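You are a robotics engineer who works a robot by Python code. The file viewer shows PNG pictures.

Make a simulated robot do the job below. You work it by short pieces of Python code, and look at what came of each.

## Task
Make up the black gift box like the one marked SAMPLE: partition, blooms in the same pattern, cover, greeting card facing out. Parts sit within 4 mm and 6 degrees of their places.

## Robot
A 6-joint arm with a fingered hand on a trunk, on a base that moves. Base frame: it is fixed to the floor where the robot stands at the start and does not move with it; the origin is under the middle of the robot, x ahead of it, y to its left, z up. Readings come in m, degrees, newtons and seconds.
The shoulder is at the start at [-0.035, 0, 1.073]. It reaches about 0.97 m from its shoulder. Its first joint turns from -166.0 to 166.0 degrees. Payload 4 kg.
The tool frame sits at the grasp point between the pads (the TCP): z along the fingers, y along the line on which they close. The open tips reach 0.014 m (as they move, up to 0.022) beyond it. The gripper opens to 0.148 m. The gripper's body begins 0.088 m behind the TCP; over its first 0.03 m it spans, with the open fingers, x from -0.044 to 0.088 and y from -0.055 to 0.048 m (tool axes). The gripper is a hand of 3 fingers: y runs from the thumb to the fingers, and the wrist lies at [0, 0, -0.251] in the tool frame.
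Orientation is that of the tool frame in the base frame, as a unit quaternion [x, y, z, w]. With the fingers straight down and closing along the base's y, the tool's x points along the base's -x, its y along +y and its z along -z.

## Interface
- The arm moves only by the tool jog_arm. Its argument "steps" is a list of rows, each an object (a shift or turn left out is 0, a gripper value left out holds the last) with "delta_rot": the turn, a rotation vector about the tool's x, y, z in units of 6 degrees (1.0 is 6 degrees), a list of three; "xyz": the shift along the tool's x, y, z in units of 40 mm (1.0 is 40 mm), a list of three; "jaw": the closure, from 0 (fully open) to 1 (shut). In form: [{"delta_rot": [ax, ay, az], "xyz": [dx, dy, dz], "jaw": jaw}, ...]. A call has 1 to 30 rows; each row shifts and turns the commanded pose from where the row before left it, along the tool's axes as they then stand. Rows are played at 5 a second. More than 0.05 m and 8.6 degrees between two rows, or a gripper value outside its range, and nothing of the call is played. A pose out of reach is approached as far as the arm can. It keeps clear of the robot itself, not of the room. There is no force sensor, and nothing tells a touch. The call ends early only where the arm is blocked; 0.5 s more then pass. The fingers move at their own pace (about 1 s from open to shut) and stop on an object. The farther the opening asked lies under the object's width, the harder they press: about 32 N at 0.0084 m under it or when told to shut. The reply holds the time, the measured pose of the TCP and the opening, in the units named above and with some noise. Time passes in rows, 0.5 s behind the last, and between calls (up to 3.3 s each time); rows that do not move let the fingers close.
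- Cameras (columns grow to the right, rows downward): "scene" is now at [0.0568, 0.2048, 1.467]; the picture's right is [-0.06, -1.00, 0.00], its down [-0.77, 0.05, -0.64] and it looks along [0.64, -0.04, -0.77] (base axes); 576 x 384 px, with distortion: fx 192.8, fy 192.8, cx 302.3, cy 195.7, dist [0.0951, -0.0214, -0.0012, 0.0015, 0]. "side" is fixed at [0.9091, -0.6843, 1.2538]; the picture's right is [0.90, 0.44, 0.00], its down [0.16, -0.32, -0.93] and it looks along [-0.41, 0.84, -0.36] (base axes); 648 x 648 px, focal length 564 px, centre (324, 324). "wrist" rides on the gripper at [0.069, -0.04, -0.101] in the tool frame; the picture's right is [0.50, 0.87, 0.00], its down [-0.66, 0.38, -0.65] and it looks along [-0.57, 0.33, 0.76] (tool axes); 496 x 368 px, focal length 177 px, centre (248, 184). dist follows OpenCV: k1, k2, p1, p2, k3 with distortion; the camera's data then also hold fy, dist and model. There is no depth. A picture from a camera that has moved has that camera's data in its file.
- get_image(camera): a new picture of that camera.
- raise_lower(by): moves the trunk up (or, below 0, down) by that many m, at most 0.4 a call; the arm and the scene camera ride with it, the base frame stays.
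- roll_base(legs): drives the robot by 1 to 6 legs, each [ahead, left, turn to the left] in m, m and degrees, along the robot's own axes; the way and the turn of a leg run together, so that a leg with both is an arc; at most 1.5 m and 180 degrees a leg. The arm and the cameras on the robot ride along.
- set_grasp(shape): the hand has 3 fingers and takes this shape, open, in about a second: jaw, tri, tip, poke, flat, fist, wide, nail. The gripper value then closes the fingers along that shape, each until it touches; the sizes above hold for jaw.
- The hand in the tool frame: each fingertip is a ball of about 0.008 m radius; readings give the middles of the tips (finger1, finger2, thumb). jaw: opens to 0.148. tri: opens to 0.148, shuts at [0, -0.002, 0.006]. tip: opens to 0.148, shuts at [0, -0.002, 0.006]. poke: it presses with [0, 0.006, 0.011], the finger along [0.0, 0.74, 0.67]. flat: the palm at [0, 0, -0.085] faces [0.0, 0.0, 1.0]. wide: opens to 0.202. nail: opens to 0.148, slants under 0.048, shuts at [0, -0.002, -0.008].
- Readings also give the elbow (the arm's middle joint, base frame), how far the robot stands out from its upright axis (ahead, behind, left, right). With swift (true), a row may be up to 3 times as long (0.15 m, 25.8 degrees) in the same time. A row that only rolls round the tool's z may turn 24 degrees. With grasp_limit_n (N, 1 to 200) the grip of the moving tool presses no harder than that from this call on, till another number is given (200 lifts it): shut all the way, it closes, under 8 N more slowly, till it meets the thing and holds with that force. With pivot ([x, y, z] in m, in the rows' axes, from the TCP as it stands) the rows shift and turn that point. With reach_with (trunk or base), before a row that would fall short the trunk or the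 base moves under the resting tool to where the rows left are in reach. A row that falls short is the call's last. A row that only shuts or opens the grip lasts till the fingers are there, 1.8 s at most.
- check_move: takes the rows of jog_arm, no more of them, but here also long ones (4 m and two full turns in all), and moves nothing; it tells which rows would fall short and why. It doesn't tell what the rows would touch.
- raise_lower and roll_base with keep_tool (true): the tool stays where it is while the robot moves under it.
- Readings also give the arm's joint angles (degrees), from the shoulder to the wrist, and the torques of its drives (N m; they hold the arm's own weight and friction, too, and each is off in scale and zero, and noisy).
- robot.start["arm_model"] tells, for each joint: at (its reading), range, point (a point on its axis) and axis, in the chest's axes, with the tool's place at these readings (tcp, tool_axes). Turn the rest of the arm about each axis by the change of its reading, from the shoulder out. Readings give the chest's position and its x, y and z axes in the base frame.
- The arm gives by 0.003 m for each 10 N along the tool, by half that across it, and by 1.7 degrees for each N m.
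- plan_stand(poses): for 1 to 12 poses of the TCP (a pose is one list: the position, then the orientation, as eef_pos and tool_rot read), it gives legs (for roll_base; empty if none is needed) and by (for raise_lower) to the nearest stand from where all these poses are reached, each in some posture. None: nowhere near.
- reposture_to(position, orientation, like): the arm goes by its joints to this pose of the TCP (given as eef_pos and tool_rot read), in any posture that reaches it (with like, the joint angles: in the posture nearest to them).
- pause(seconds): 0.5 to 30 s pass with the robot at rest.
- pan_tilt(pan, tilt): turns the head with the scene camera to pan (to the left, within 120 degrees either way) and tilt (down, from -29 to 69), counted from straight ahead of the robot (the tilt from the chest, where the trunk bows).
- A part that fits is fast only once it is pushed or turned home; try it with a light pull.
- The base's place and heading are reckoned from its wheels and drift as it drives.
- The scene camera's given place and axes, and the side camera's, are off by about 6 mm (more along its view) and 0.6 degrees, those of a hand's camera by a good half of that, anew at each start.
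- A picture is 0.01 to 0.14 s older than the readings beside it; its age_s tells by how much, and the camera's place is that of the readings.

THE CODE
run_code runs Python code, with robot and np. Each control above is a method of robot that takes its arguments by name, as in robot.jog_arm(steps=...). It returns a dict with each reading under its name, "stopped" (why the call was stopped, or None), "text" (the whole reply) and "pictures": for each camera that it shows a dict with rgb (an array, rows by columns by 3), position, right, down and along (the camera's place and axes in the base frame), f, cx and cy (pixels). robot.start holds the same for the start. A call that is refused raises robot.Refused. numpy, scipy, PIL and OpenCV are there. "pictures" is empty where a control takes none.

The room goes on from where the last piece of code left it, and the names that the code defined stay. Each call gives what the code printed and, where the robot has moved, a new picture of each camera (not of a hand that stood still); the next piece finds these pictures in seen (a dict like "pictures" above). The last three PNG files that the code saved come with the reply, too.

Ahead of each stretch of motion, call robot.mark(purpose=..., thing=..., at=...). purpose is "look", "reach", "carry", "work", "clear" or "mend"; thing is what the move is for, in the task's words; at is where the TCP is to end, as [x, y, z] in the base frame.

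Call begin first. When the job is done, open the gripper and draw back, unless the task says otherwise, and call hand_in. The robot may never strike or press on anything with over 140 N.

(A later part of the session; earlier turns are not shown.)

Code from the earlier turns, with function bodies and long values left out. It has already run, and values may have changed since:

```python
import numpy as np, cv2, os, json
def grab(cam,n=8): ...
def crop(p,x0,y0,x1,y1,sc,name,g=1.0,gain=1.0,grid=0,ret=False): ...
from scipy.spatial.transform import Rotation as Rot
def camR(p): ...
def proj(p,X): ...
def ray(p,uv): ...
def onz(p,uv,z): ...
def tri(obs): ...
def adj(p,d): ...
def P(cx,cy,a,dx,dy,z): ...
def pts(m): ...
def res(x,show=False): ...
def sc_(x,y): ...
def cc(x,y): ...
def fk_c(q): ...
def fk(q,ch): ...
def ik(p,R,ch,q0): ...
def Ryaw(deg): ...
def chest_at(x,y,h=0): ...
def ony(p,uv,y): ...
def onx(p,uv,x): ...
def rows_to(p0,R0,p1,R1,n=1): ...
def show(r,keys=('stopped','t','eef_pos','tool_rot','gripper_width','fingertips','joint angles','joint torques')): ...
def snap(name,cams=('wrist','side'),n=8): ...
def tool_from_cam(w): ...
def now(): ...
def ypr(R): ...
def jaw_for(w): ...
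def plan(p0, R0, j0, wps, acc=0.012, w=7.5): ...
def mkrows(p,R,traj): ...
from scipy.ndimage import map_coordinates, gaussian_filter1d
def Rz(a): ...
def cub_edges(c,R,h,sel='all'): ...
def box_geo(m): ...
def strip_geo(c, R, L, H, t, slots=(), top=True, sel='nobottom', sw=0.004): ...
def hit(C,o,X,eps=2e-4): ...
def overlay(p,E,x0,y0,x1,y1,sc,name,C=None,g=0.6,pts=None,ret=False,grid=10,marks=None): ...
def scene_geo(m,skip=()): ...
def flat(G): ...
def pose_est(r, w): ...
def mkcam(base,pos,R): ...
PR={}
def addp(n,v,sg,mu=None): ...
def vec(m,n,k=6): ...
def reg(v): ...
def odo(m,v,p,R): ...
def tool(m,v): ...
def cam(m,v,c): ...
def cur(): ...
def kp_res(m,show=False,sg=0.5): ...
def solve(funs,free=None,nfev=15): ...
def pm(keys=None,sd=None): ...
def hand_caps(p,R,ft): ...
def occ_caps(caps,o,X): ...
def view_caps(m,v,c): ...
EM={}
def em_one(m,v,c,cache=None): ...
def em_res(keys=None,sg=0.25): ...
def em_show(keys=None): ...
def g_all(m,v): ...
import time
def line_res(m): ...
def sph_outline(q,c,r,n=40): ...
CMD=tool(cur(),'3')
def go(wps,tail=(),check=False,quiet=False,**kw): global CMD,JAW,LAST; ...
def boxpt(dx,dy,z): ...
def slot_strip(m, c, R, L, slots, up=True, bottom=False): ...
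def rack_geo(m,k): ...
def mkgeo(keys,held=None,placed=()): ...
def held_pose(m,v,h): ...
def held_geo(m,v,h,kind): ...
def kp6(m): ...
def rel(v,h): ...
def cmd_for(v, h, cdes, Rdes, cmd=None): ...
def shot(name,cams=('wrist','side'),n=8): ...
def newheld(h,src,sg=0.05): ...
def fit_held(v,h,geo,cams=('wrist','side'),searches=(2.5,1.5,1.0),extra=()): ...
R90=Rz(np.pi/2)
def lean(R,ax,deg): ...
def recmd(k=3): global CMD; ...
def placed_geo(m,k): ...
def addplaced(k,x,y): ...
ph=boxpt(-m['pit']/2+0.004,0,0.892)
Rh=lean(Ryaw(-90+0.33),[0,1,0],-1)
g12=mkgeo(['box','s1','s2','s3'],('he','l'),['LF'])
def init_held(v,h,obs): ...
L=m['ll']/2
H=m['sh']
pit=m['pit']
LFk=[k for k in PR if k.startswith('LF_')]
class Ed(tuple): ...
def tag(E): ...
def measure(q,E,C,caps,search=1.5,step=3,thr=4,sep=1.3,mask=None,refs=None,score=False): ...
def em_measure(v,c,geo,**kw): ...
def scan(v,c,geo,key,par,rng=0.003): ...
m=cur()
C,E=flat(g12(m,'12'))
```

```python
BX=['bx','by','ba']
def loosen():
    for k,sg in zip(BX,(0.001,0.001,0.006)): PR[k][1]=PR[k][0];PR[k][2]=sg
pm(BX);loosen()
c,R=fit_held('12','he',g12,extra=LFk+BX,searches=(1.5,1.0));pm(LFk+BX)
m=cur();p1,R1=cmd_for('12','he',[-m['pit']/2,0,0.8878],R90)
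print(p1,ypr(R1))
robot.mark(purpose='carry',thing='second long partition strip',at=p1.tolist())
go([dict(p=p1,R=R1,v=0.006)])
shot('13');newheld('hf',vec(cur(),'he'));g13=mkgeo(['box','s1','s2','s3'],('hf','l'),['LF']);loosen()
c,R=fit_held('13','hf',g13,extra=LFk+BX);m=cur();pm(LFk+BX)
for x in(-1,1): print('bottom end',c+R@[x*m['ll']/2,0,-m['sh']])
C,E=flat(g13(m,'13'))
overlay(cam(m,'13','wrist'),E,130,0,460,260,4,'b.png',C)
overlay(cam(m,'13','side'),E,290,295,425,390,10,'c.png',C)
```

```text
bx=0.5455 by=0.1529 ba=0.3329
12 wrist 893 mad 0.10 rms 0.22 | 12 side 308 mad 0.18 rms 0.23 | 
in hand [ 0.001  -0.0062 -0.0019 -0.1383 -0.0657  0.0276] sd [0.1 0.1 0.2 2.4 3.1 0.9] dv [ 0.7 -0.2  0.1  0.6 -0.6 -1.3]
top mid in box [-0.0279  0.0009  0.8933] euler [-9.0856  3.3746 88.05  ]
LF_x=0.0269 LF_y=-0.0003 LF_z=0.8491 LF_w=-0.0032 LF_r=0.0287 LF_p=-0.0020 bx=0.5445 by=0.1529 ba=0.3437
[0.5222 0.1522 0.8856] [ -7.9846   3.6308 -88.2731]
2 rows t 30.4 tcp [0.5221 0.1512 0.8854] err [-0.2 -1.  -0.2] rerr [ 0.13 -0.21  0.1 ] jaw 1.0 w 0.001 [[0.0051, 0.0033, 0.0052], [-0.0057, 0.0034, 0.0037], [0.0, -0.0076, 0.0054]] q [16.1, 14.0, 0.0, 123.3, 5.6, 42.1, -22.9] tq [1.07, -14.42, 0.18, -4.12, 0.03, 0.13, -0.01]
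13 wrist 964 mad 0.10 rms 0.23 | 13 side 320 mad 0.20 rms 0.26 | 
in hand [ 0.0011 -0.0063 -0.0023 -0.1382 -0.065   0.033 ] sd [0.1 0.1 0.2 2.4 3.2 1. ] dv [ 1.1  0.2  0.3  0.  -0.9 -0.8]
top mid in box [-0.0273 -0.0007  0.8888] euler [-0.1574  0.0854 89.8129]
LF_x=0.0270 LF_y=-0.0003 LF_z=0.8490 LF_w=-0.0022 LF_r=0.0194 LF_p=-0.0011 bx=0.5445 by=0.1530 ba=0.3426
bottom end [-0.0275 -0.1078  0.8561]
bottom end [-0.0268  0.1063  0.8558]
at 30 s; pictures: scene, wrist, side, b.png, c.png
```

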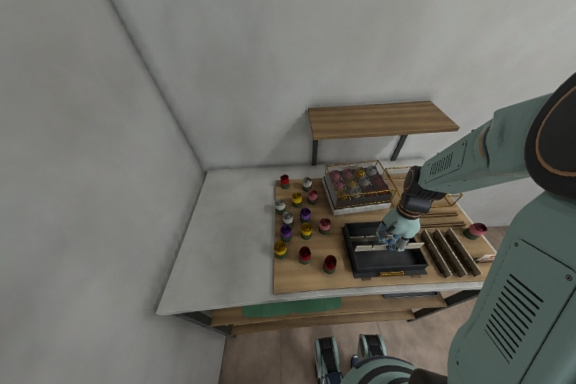

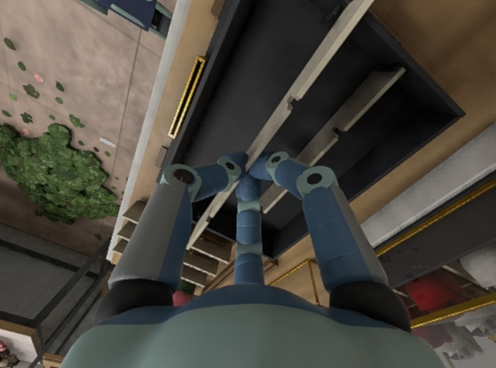

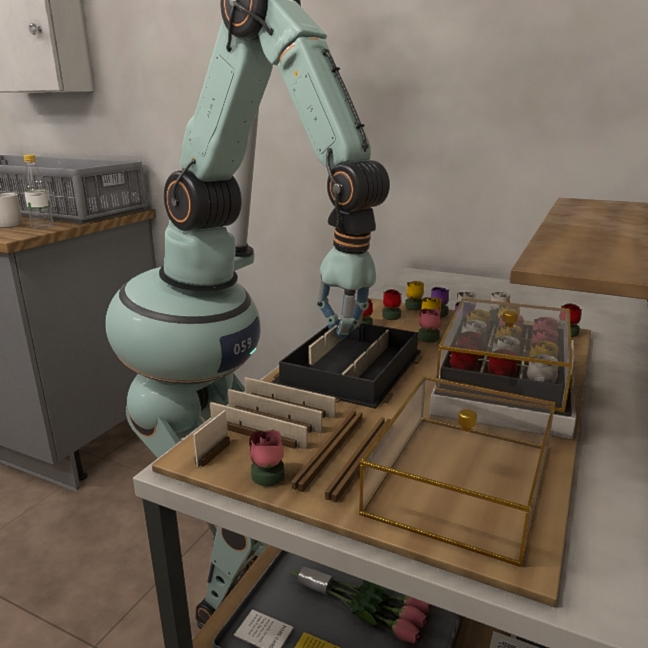

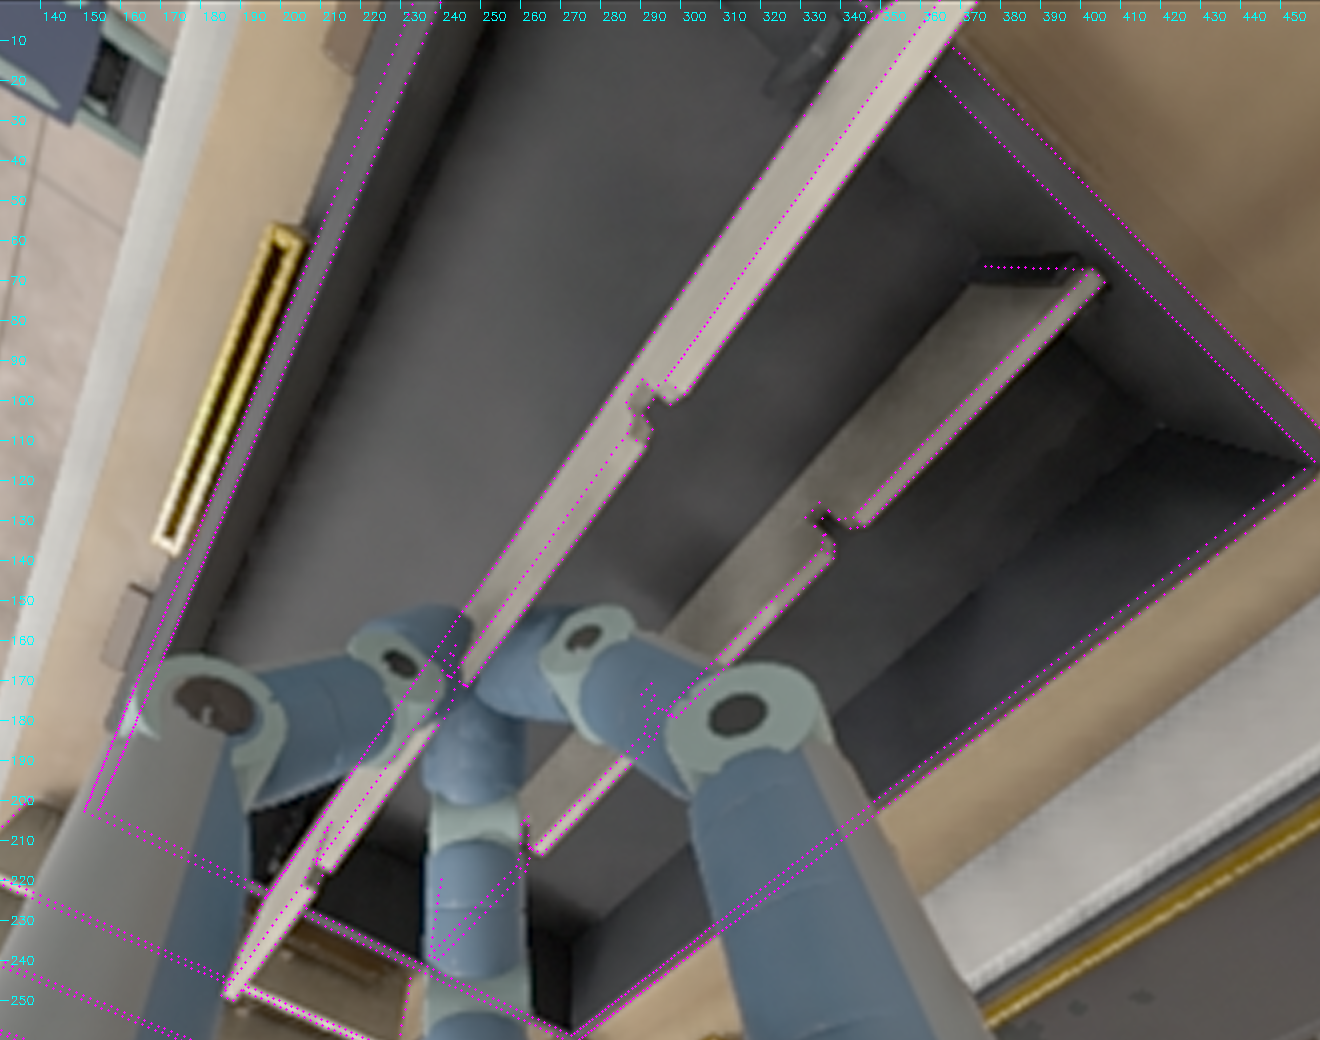

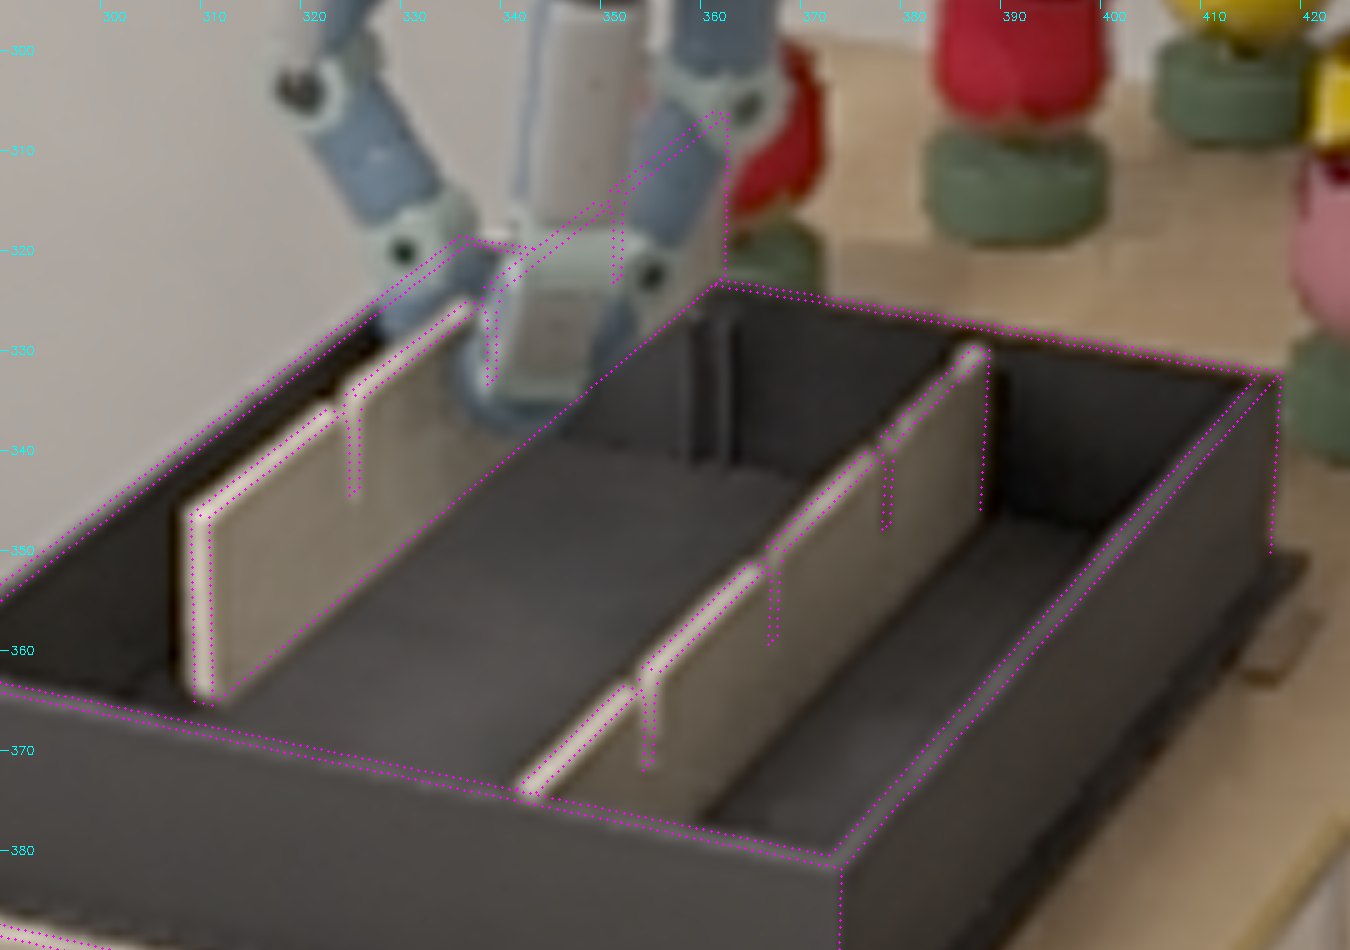

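```python
m=cur();p1,R1=cmd_for('13','hf',[-m['pit']/2,-0.0002,0.8878],R90);p2=p1+[0,0,-0.017]
robot.mark(purpose='carry',thing='second long partition strip',at=(p1+[0,0,-0.039]).tolist())
go([dict(p=p1+[0,0,-0.0005],R=R1,v=0.002,b=0.001),dict(p=p2,v=0.005)])
shot('14');newheld('hg',vec(cur(),'hf'));g14=mkgeo(['box','s1','s2','s3'],('hg','l'),['LF']);loosen()
c,R=fit_held('14','hg',g14,extra=LFk+BX);m=cur();pm(LFk+BX)
d=vec(m,'hg')-vec(m,'hf');print(d)
assert abs(d[:3]).max()<0.0012 and abs(d[4:]).max()<0.012
p2=CMD[0]+[0,0,0.8488-c[2]-0.0004]
go([dict(p=p2+[0,0,0.004],v=0.007,b=0.001),dict(p=p2,v=0.003)])
shot('15');newheld('hh',vec(cur(),'hg'));g15=mkgeo(['box','s1','s2','s3'],('hh','l'),['LF']);loosen()
c,R=fit_held('15','hh',g15,extra=LFk+BX);m=cur();pm(LFk+BX)
C,E=flat(g15(m,'15'))
overlay(cam(m,'15','wrist'),E,100,0,496,280,3.3,'b.png',C)
overlay(cam(m,'15','side'),E,290,295,425,390,10,'c.png',C)
```

```text
5 rows t 31.6 tcp [0.5231 0.1515 0.8675] err [ 1.1 -1.2 -0.1] rerr [ 0.05 -0.44 -0.07] jaw 1.0 w 0.001 [[0.0051, 0.0033, 0.0052], [-0.0057, 0.0034, 0.0037], [0.0, -0.0076, 0.0054]] q [15.9, 16.3, 0.0, 123.8, 5.9, 39.2, -23.2] tq [0.85, -14.88, -0.35, -4.35, 0.0, 0.1, -0.03]
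14 wrist 1041 mad 0.11 rms 0.24 | 14 side 309 mad 0.20 rms 0.26 | 
in hand [ 0.0011 -0.0063 -0.0024 -0.1375 -0.0637  0.0339] sd [0.1 0.1 0.2 2.5 3.2 1. ] dv [ 0.4 -0.  -0.1 -0.4  0.1 -1.3]
top mid in box [-0.0269 -0.0006  0.8706] euler [-0.1225  0.0323 89.7411]
LF_x=0.0270 LF_y=-0.0003 LF_z=0.8490 LF_w=-0.0026 LF_r=0.0042 LF_p=-0.0002 bx=0.5445 by=0.1529 ba=0.3530
[-0.     -0.     -0.0001  0.0007  0.0013  0.0009]
5 rows t 32.9 tcp [0.5232 0.1529 0.8449] err [ 1.2  0.2 -0.4] rerr [ 0.05 -0.43 -0.06] jaw 1.0 w 0.001 [[0.0051, 0.0033, 0.0052], [-0.0057, 0.0034, 0.0037], [0.0, -0.0076, 0.0054]] q [15.6, 19.3, 0.0, 124.2, 6.4, 35.8, -23.5] tq [1.52, -14.92, -0.06, -3.51, -0.01, 0.26, -0.07]
15 wrist 1017 mad 0.13 rms 0.24 | 15 side 287 mad 0.20 rms 0.25 | 
in hand [ 0.0013 -0.0065 -0.003  -0.1356 -0.063   0.0309] sd [0.1 0.1 0.2 2.6 3.5 1.1] dv [ 0.6 -0.1  0.2 -1.6  0.5 -1.6]
top mid in box [-0.0266  0.0006  0.849 ] euler [ 0.0153  0.0462 89.8994]
LF_x=0.0271 LF_y=-0.0002 LF_z=0.8490 LF_w=-0.0032 LF_r=0.0073 LF_p=0.0011 bx=0.5443 by=0.1532 ba=0.3537
at 33 s; pictures: scene, wrist, side, b.png, c.png
```

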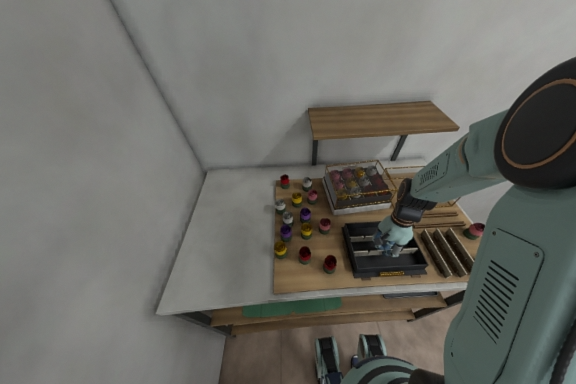

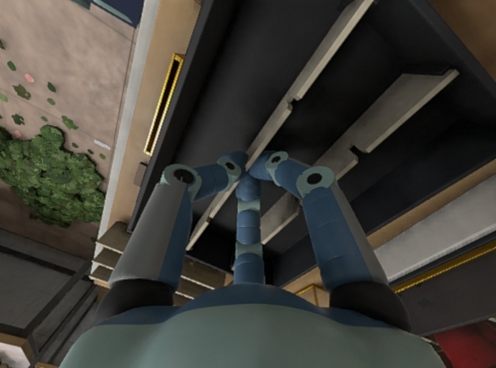

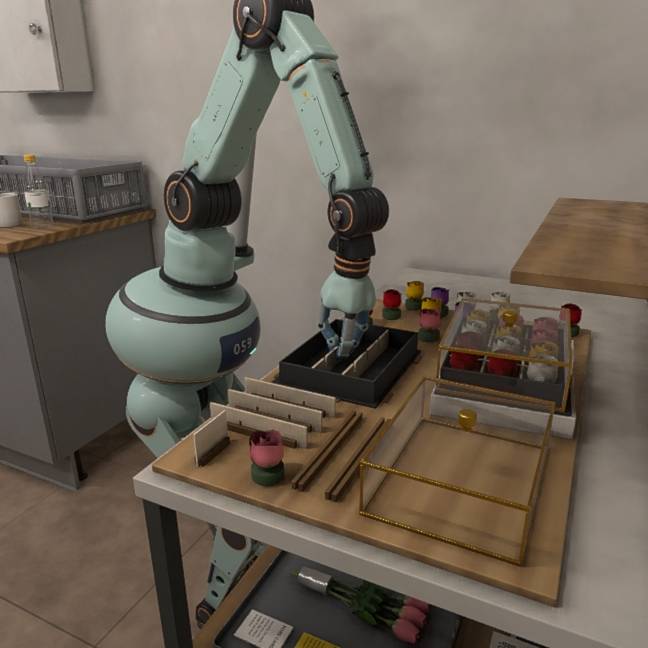

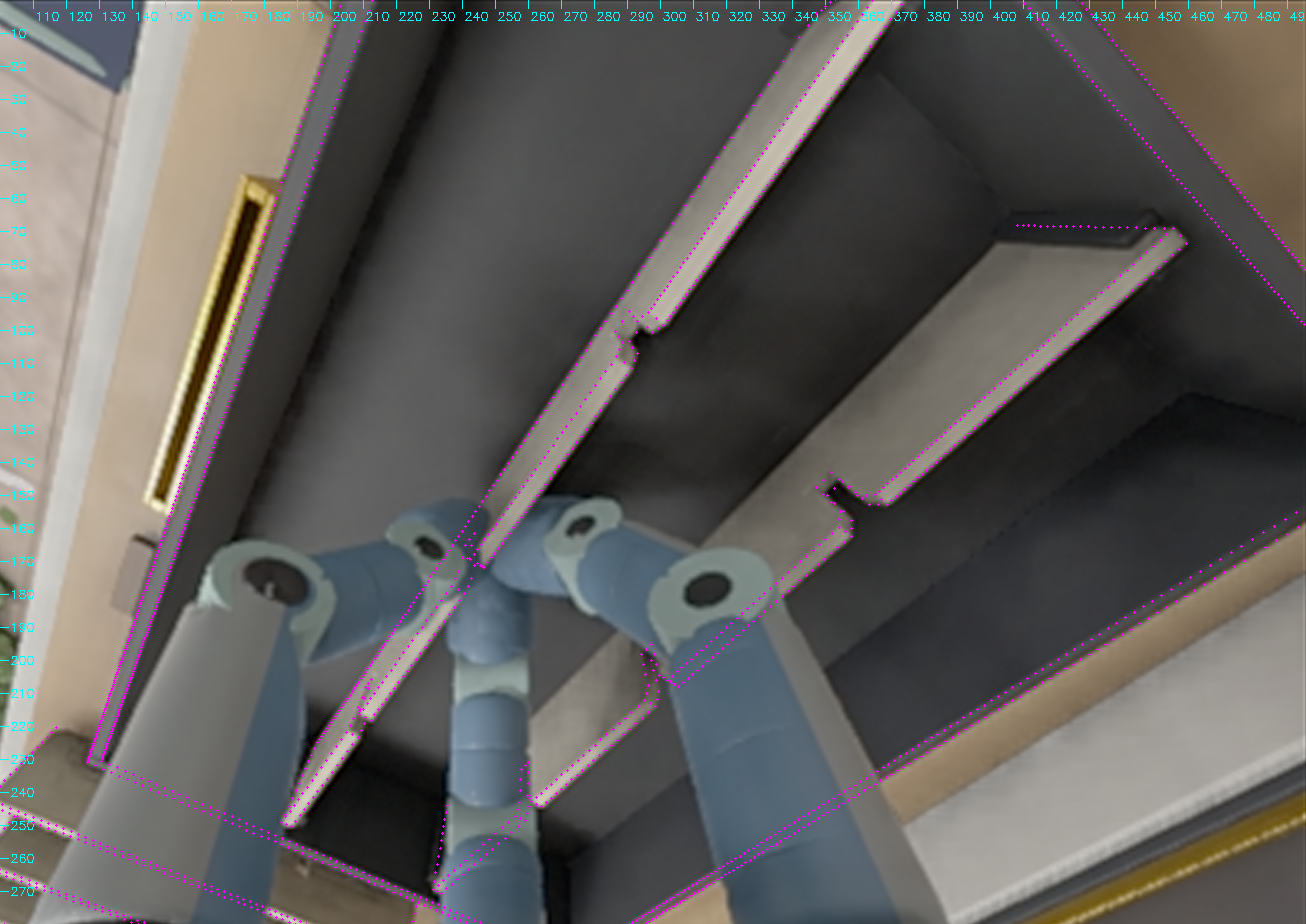

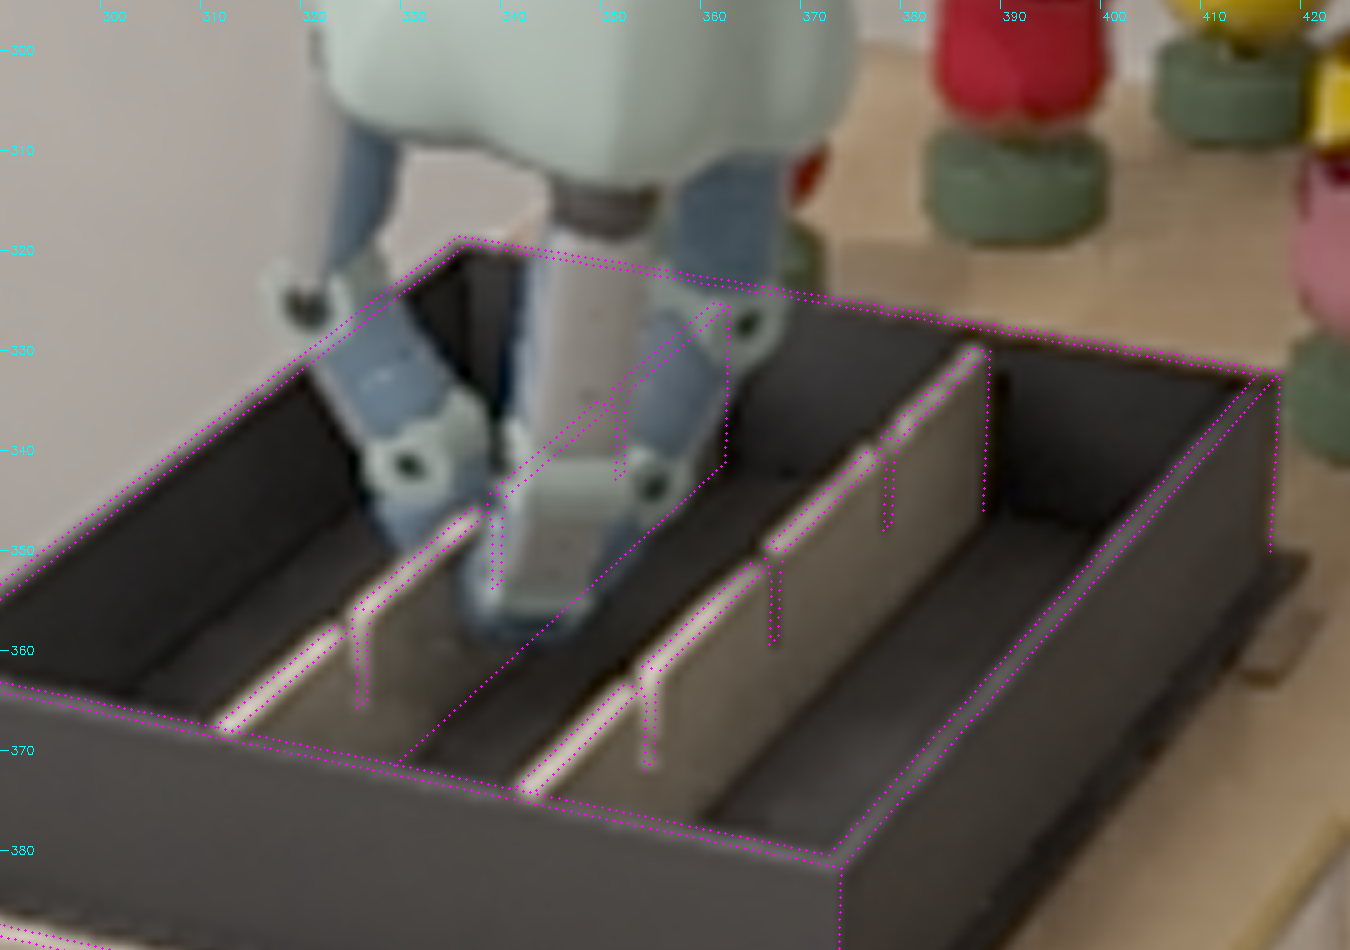

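```python
recmd(2)
m=cur();addplaced('LN',-m['pit']/2,0.0005)
robot.mark(purpose='clear',thing='second long partition strip',at=CMD[0].tolist())
go([],tail=[0.80])
def short_grasp(k):
    m=cur();Rg=Ryaw(np.degrees(m[k+'a']));tipc=np.array([m[k+'x'],m[k+'y'],m['zb']+m['sh']-0.0095]);return tipc-Rg@[0,-0.003,0.006],Rg
pg,Rg=short_grasp('s1')
robot.mark(purpose='reach',thing='short partition strip',at=pg.tolist())
go([dict(p=CMD[0]+[0,0,0.045],v=0.02,b=0.02),dict(p=pg+[0,0.01,0.055],R=Rg,b=0.02),dict(p=pg+[0,0,0.028],v=0.018,b=0.008),dict(p=pg,v=0.012)])
shot('16',('wrist','side','scene'));g16=mkgeo(['box','s1','s2','s3'],None,['LF','LN']);m=cur();C,E=flat(g16(m,'16'))
overlay(cam(m,'16','wrist'),E,60,0,496,280,3,'a.png',C)
overlay(cam(m,'16','side'),E,230,300,430,440,7,'b.png',C)
```

```text
offset [ 1.1251 -0.5145 -0.2677] [ 0.0529 -0.4364 -0.0656]
1 rows t 34.1 tcp [0.5229 0.1521 0.8449] err [-0.2 -0.  -0.2] rerr [-0.03  0.03  0.  ] jaw 0.8 w 0.0296 [[0.0198, 0.0101, 0.0064], [-0.0202, 0.0111, 0.006], [0.0004, -0.023, 0.0057]] q [15.7, 19.4, 0.0, 124.2, 6.4, 35.8, -23.6] tq [0.94, -14.72, -0.49, -3.99, -0.08, 0.21, -0.01]
21 rows t 38.7 tcp [ 0.5113 -0.0142  0.8403] err [-0.3 -0.1  0.1] rerr [-0.05  0.43 -0.12] jaw 0.8 w 0.0288 [[0.0198, 0.0101, 0.0064], [-0.0202, 0.0111, 0.006], [0.0004, -0.023, 0.0057]] q [37.3, 23.8, 0.0, 118.6, 11.0, 30.7, -137.1] tq [2.09, -16.26, -0.06, -4.18, 0.08, -0.03, 0.02]
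at 39 s; pictures: scene, wrist, side, a.png, b.png
```

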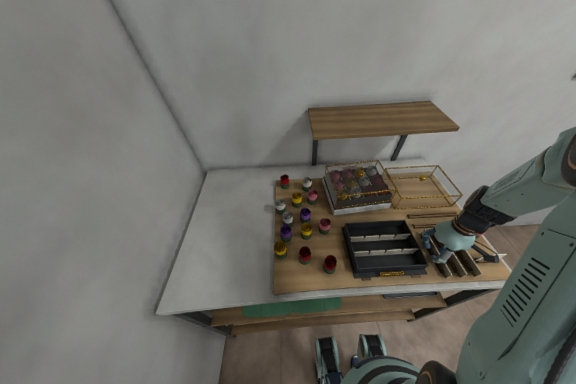

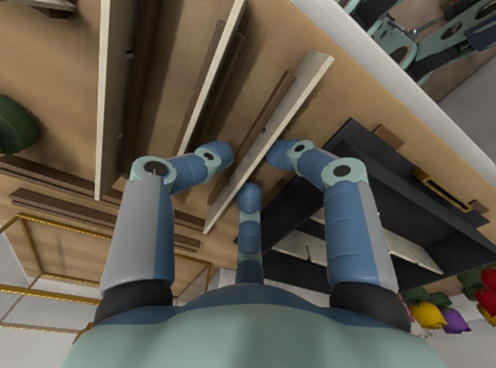

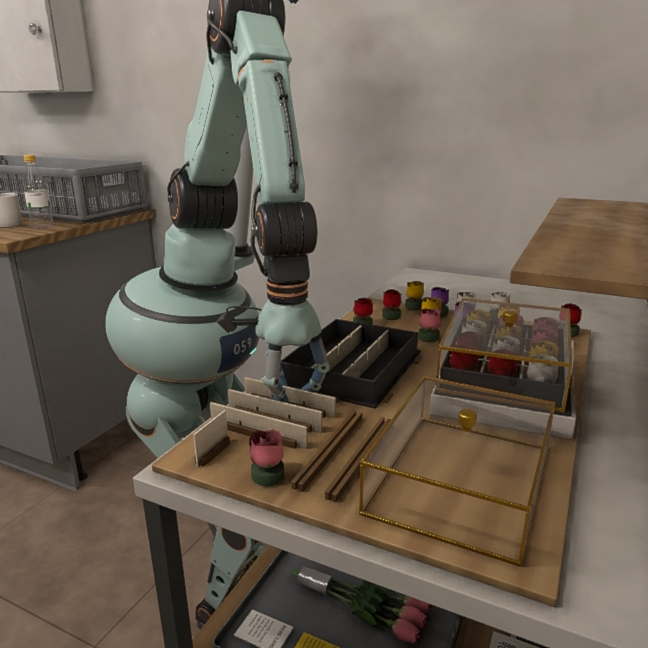

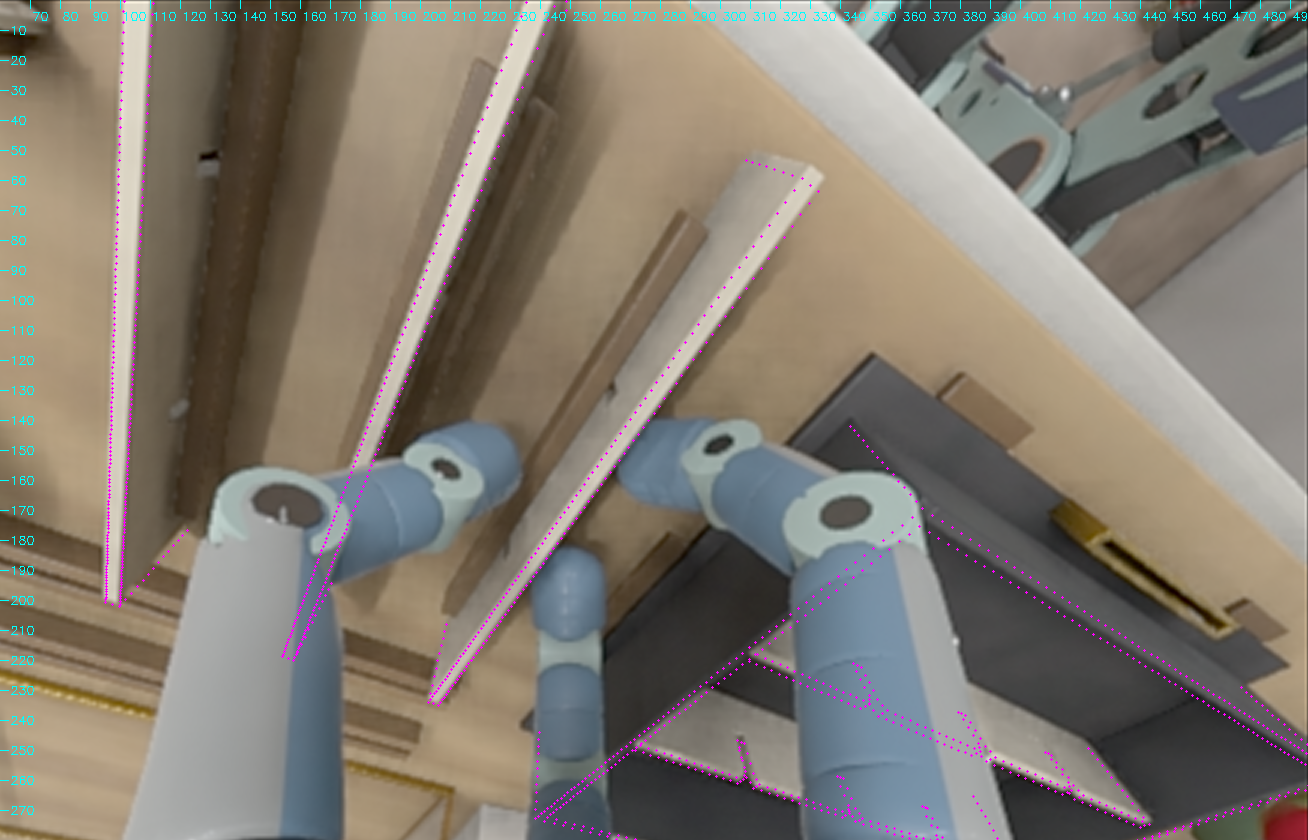

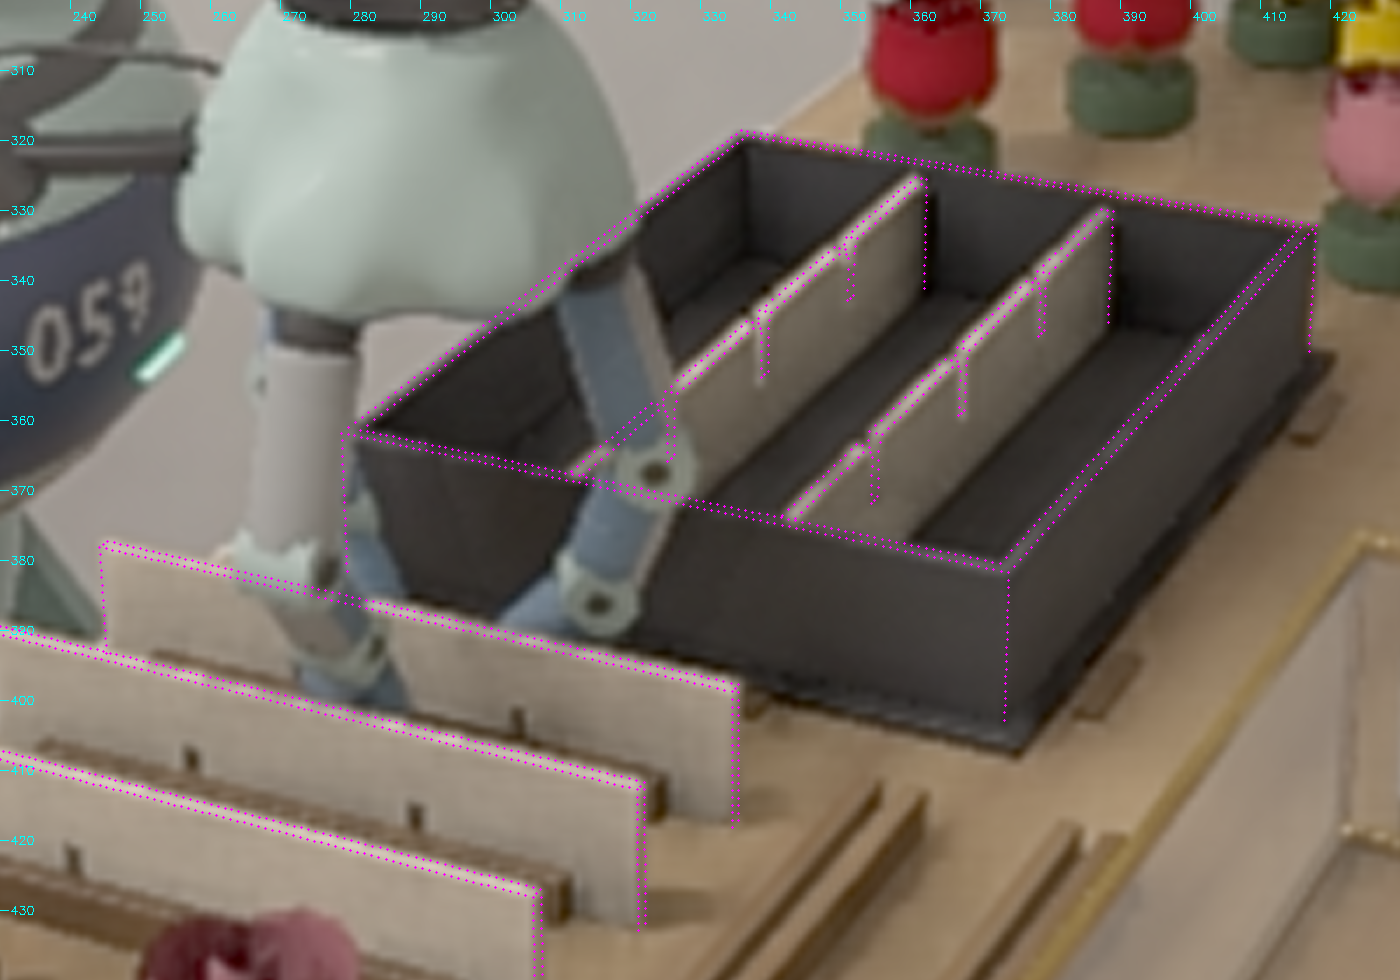

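```python
for k,v in zip(BX,(0.5455,0.1529,np.radians(0.333))): addp('o'+k,v,0.02);PR[k][2]=0.02
OLD=set(str(i) for i in range(12))
def oldm(m):
    m=dict(m);m['bx'],m['by'],m['ba']=m['obx'],m['oby'],m['oba'];return m
def wrap_old(g):
    f=lambda m,v:g(oldm(m),v);f.perview=getattr(g,'perview',True);f.old=True;return f
W_={}
for (v,c),(g,A) in list(EM.items()):
    if v in OLD and not getattr(g,'old',False): EM[(v,c)]=(W_.setdefault(id(g),wrap_old(g)),A)
LNk=[k for k in PR if k.startswith('LN_')]
m=cur();q=cam(m,'16','wrist');print(proj(q,pts(m)['s1tN']),onz(q,(332.5,56.8),m['zb']+m['sh']),pts(m)['s1tN'])
KP2={('16','wrist'):dict(s1tN=(332.5,56.8),s1tF=(204.5,233.5),s3tF=(97.7,201))}
def kp2(m):
    o=pts(m);return np.concatenate([(proj(cam(m,v,c),[o[n] for n in ob])-np.array(list(ob.values()))).ravel()/0.4 for (v,c),ob in KP2.items()])
g16b=mkgeo(['box','s1','s2','s3'],None,['LF','LN'])
use=[('0','side'),('0','wrist'),('1','wrist'),('2','wrist'),('3','wrist'),('4','wrist'),('6','wrist'),('6','side'),('12','wrist'),('13','wrist'),('13','side'),('16','wrist'),('16','side')]
fr=lambda k:not(k[0]=='v' and k[1:].split('_')[0] not in('0','1','2','3','4','6','12','13','16')) and k[:2] not in('hb','hc','hd','hg','hh')
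t0=time.time()
for it in range(3):
    for v,c in use: em_measure(v,c,EM[(v,c)][0] if (v,c) in EM else g16b,search=(2.5 if it==0 else 1.2) if v=='16' else 1.0,step=2.5,thr=3) if (it!=1 or v=='16') else None
    sd=solve([lambda m:kp_res(oldm(m),sg=0.8),kp2,em_res(use)],free=fr,nfev=5);em_show(use);print(time.time()-t0)
pm([k for k in PR if k[0] not in 'vh'],sd);m=cur()
for v in ('0','1','2','3','4','6','12','13','16'): print(v,vec(m,'v%s_'%v)*1000)
C,E=flat(g16b(m,'16'))
overlay(cam(m,'16','wrist'),E,60,0,496,280,3,'a.png',C)
```

```text
[[330.1854  61.7051]] [ 0.4307 -0.0183  0.8437] [ 0.4325 -0.0178  0.8437]
0 side 376 mad 0.11 rms 0.20 | 0 wrist 425 mad 0.12 rms 0.20 | 1 wrist 111 mad 0.14 rms 0.18 | 2 wrist 377 mad 0.20 rms 0.26 | 3 wrist 709 mad 0.07 rms 0.17 | 4 wrist 774 mad 0.09 rms 0.19 | 6 wrist 655 mad 0.10 rms 0.22 | 6 side 304 mad 0.11 rms 0.20 | 12 wrist 717 mad 0.09 rms 0.21 | 13 wrist 778 mad 0.11 rms 0.25 | 13 side 261 mad 0.19 rms 0.25 | 16 wrist 662 mad 0.14 rms 1.18 | 16 side 211 mad 0.17 rms 0.35 | 
53.61945867538452
0 side 376 mad 0.11 rms 0.20 | 0 wrist 425 mad 0.12 rms 0.20 | 1 wrist 111 mad 0.16 rms 0.19 | 2 wrist 377 mad 0.19 rms 0.26 | 3 wrist 709 mad 0.06 rms 0.16 | 4 wrist 774 mad 0.09 rms 0.19 | 6 wrist 655 mad 0.09 rms 0.23 | 6 side 304 mad 0.11 rms 0.20 | 12 wrist 717 mad 0.09 rms 0.20 | 13 wrist 778 mad 0.10 rms 0.23 | 13 side 261 mad 0.19 rms 0.25 | 16 wrist 627 mad 0.10 rms 0.19 | 16 side 206 mad 0.18 rms 0.23 | 
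78.4558641910553
0 side 405 mad 0.11 rms 0.20 | 0 wrist 422 mad 0.12 rms 0.19 | 1 wrist 109 mad 0.17 rms 0.19 | 2 wrist 390 mad 0.20 rms 0.29 | 3 wrist 711 mad 0.06 rms 0.16 | 4 wrist 773 mad 0.09 rms 0.17 | 6 wrist 652 mad 0.10 rms 0.23 | 6 side 311 mad 0.12 rms 0.19 | 12 wrist 730 mad 0.10 rms 0.23 | 13 wrist 785 mad 0.10 rms 0.23 | 13 side 263 mad 0.19 rms 0.24 | 16 wrist 640 mad 0.10 rms 0.18 | 16 side 205 mad 0.19 rms 0.23 | 
127.57861232757568
zb=0.8103(0.8) bx=0.5439(0.3) by=0.1522(0.3) ba=0.3725(1.3) bl=0.2241(0.3) bw=0.1690(0.2) bh=0.0420(0.3) s1x=0.5110(0.3) s1y=-0.0178(0.3) s1a=0.4453(1.4) s2x=0.5113(0.4) s2y=-0.0628(0.4) s2a=0.3976(1.4) s3x=0.5115(0.4) s3y=-0.1078(0.4) s3a=0.4073(1.4) sl=0.1585(0.2) sh=0.0335(0.3) l1x=0.6213(0.4) l1y=-0.0970(0.4) l1a=0.3267(1.3) l2x=0.6662(0.4) l2y=-0.0968(0.4) l2a=0.3580(1.3) ll=0.2146(0.3) lh=0.0334(0.5) kx=0.4818(0.4) ky=-0.1728(0.4) ka=0.3977(2.1) kl=0.0679(0.2) kh=0.0498(0.3) cx=0.7965(0.6) cy=-0.0824(0.6) ca=-0.0665(2.8) cl=0.2307(0.7) cw=0.1745(0.7) ch=0.0704(0.5) bt=0.0034(0.0) bf=0.0052(0.5) st=0.0032(0.0) kt=0.0023(0.1) W0=-0.0008(0.3) S0=-0.0020(1.1) C0=-0.0021(2.3) W1=0.0002(0.6) S1=0.0050(1.0) C1=0.0004(2.7) W2=-0.0005(0.6) S2=0.0037(1.1) C2=-0.0118(2.6) W3=0.0050(0.7) S3=-0.0031(0.8) C3=0.0011(3.7) W4=-0.0024(1.0) S4=-0.0092(1.2) C4=0.0036(3.1) W5=-0.0056(1.0) S5=0.0050(0.9) C5=-0.0007(2.9) O0=-0.0042(0.7) O1=-0.0042(0.7) O2=0.0011(1.4) pit=0.0550(0.1) sw=0.0020(0.0) mw=0.0040(0.0) md=0.0036(0.2) sd=0.0172(0.1) LF_x=0.0270(0.1) LF_y=-0.0002(0.1) LF_z=0.8490(0.8) LF_w=-0.0026(1.0) LF_r=-0.0071(7.2) LF_p=-0.0013(1.3) LN_x=-0.0281(0.3) LN_y=-0.0004(0.6) LN_z=0.8485(0.8) LN_w=-0.0045(3.4) LN_r=-0.0010(13.4) LN_p=0.0030(5.1) obx=0.5450(0.3) oby=0.1524(0.3) oba=0.3209(1.3)
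0 [-0.0656 -0.171   0.2833 -0.2328  0.4152  0.0184]
1 [-0.4658  0.1278 -0.0565  0.1964  0.6897 -0.3682]
2 [ 0.2416  0.4522 -0.6258 -0.9042 -0.584  -0.9202]
3 [-0.6163 -0.0408  0.0186  0.2631  0.6565  0.8864]
4 [-0.3277 -0.1619  0.0502  0.5666 -0.0966  0.4421]
6 [-0.2759 -0.2214 -0.0693 -0.8719  0.0437 -0.3488]
12 [ 0.2472 -0.1585  0.0581 -0.5348 -0.1571 -0.3815]
13 [ 0.7359  0.1393  0.2527 -0.3519 -0.3126 -0.1802]
16 [ 0.623   0.0324  0.028  -0.7756  0.7324  1.0146]
at 39 s; pictures: a.png
```

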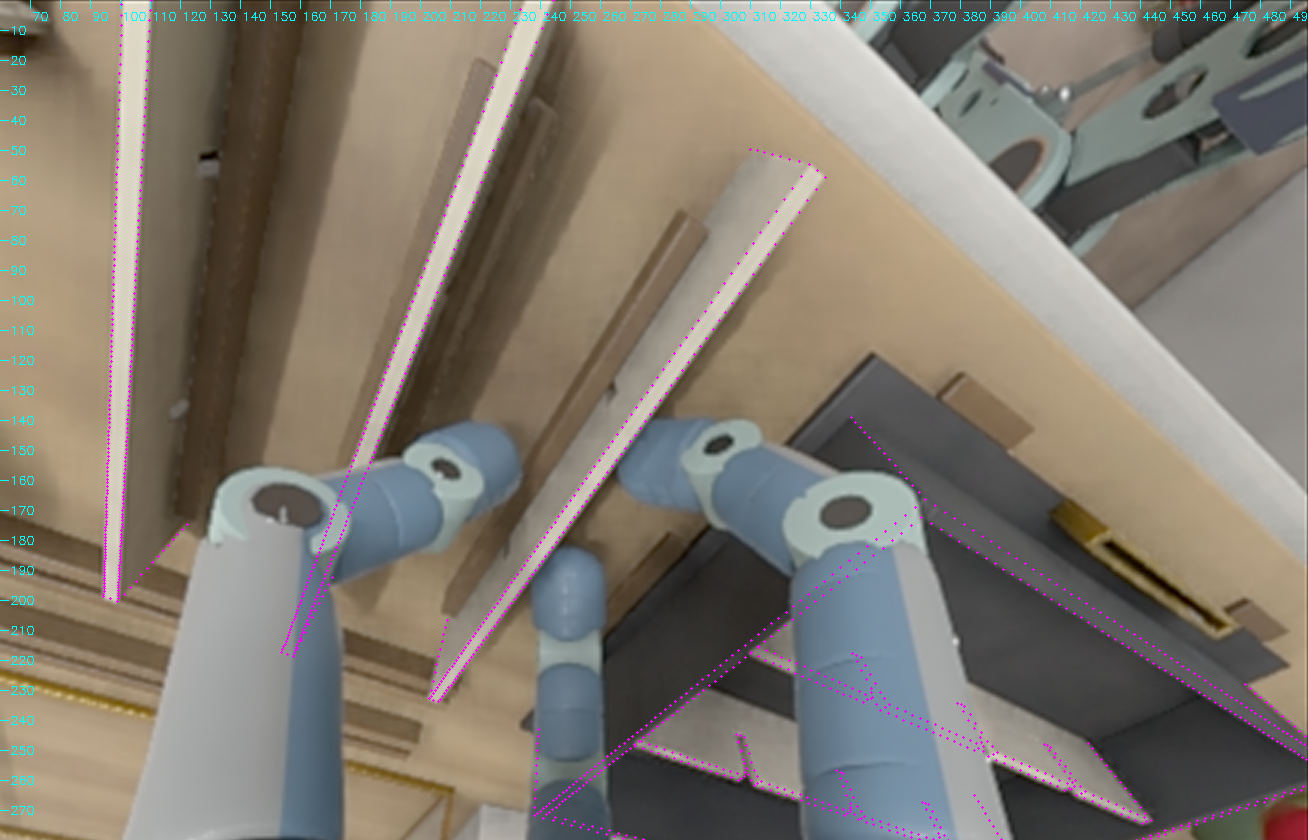

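```python
m=cur();p,R=tool(m,'16');print('strip in tool',R.T@(np.array([m['s1x'],m['s1y'],m['zb']+m['sh']])-p))
robot.mark(purpose='reach',thing='short partition strip',at=CMD[0].tolist())
go([],tail=[0.965],grasp_limit_n=8)
shot('17');m=cur()
overlay(cam(m,'17','wrist'),E,150,30,400,260,5,'a.png',C)
```

```text
strip in tool [ 0.001  -0.0036 -0.0035]
1 rows t 40.0 tcp [ 0.5111 -0.0142  0.8406] err [-0.6 -0.1  0.4] rerr [-0.08  0.39 -0.17] jaw 0.965 w 0.0099 [[0.0057, 0.0062, 0.0042], [-0.0069, 0.0052, 0.0027], [0.0003, -0.0103, 0.0053]] q [37.3, 23.7, 0.0, 118.7, 11.0, 30.6, -137.1] tq [1.65, -15.96, -0.3, -4.09, 0.05, 0.11, 0.04]
at 40 s; pictures: scene, wrist, side, a.png
```

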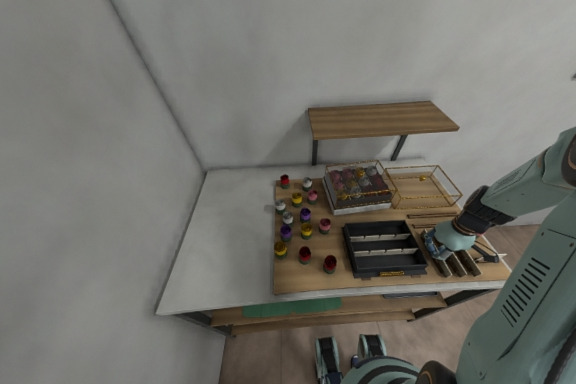

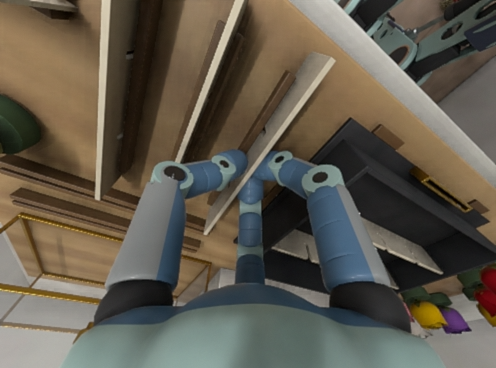

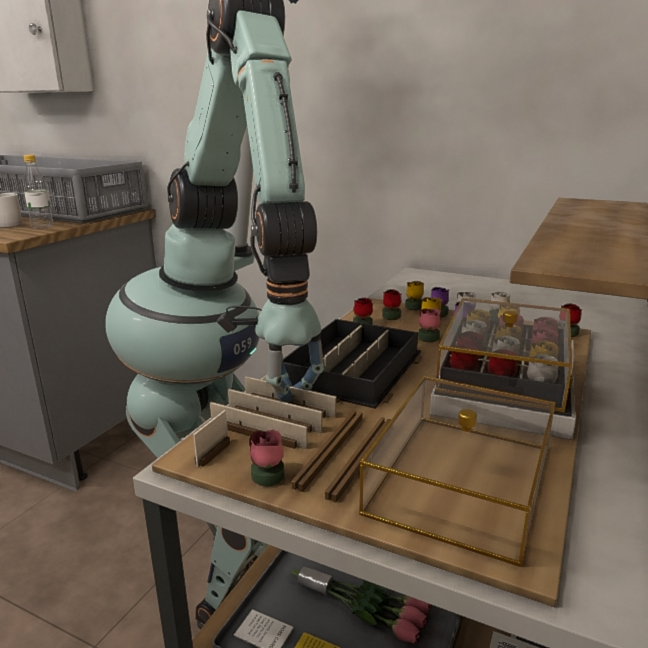

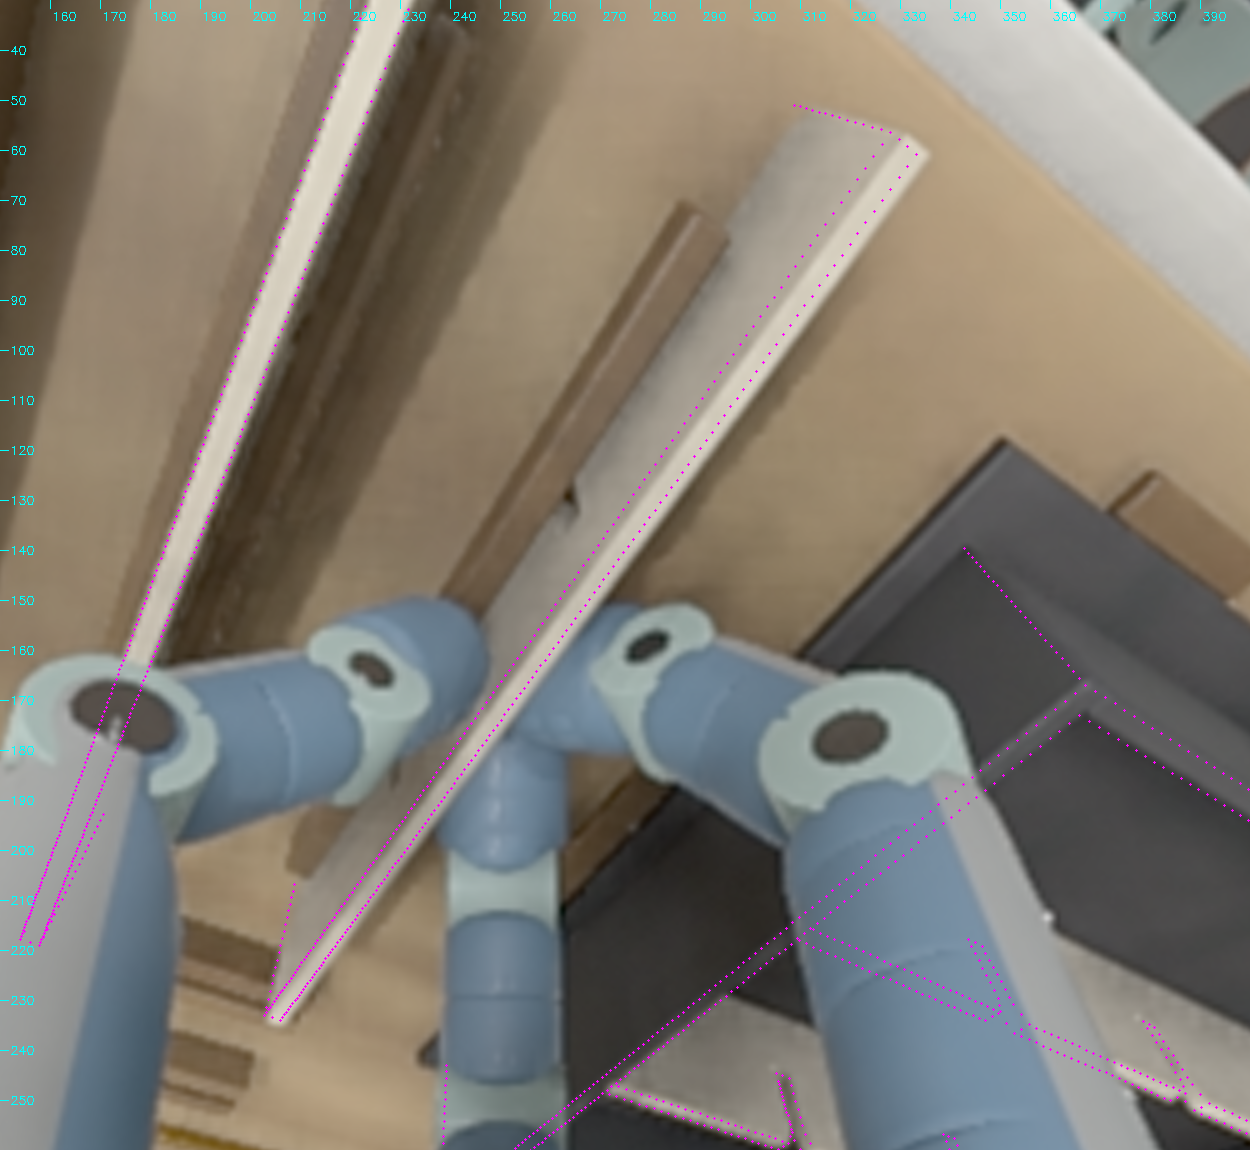

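```python
m=cur();ph=boxpt(0,m['pit']+0.0035,0.890);Rh=Ryaw(np.degrees(m['ba']))
robot.mark(purpose='carry',thing='short partition strip',at=ph.tolist())
go([dict(p=CMD[0]+[0,0,0.02],v=0.01,b=0.005),dict(p=CMD[0]+[0,0,0.062],v=0.025,b=0.025),dict(p=ph+[0,-0.02,0.011],R=Rh,v=0.04,b=0.02),dict(p=ph,v=0.015)])
shot('18');newheld('hi',[0.001,-0.004,-0.003,0,0,0]);g18=mkgeo(['box'],('hi','s'),['LF','LN'])
m=cur();C,E=flat(g18(m,'18'))
overlay(cam(m,'18','wrist'),E,60,0,420,280,3.7,'b.png',C)
overlay(cam(m,'18','side'),E,290,285,425,390,10,'c.png',C)
```

```text
13 rows t 42.9 tcp [0.5432 0.2114 0.8902] err [-0.3  0.8  0.2] rerr [-0.17  0.41  0.39] jaw 0.965 w 0.0088 [[0.0057, 0.0037, 0.0038], [-0.0069, 0.0052, 0.0027], [0.0003, -0.0103, 0.0053]] q [5.0, 10.0, 0.0, 128.0, 1.2, 32.6, -97.0] tq [1.12, -12.58, -0.24, -4.62, 0.07, -0.04, -0.04]
at 43 s; pictures: scene, wrist, side, b.png, c.png
```

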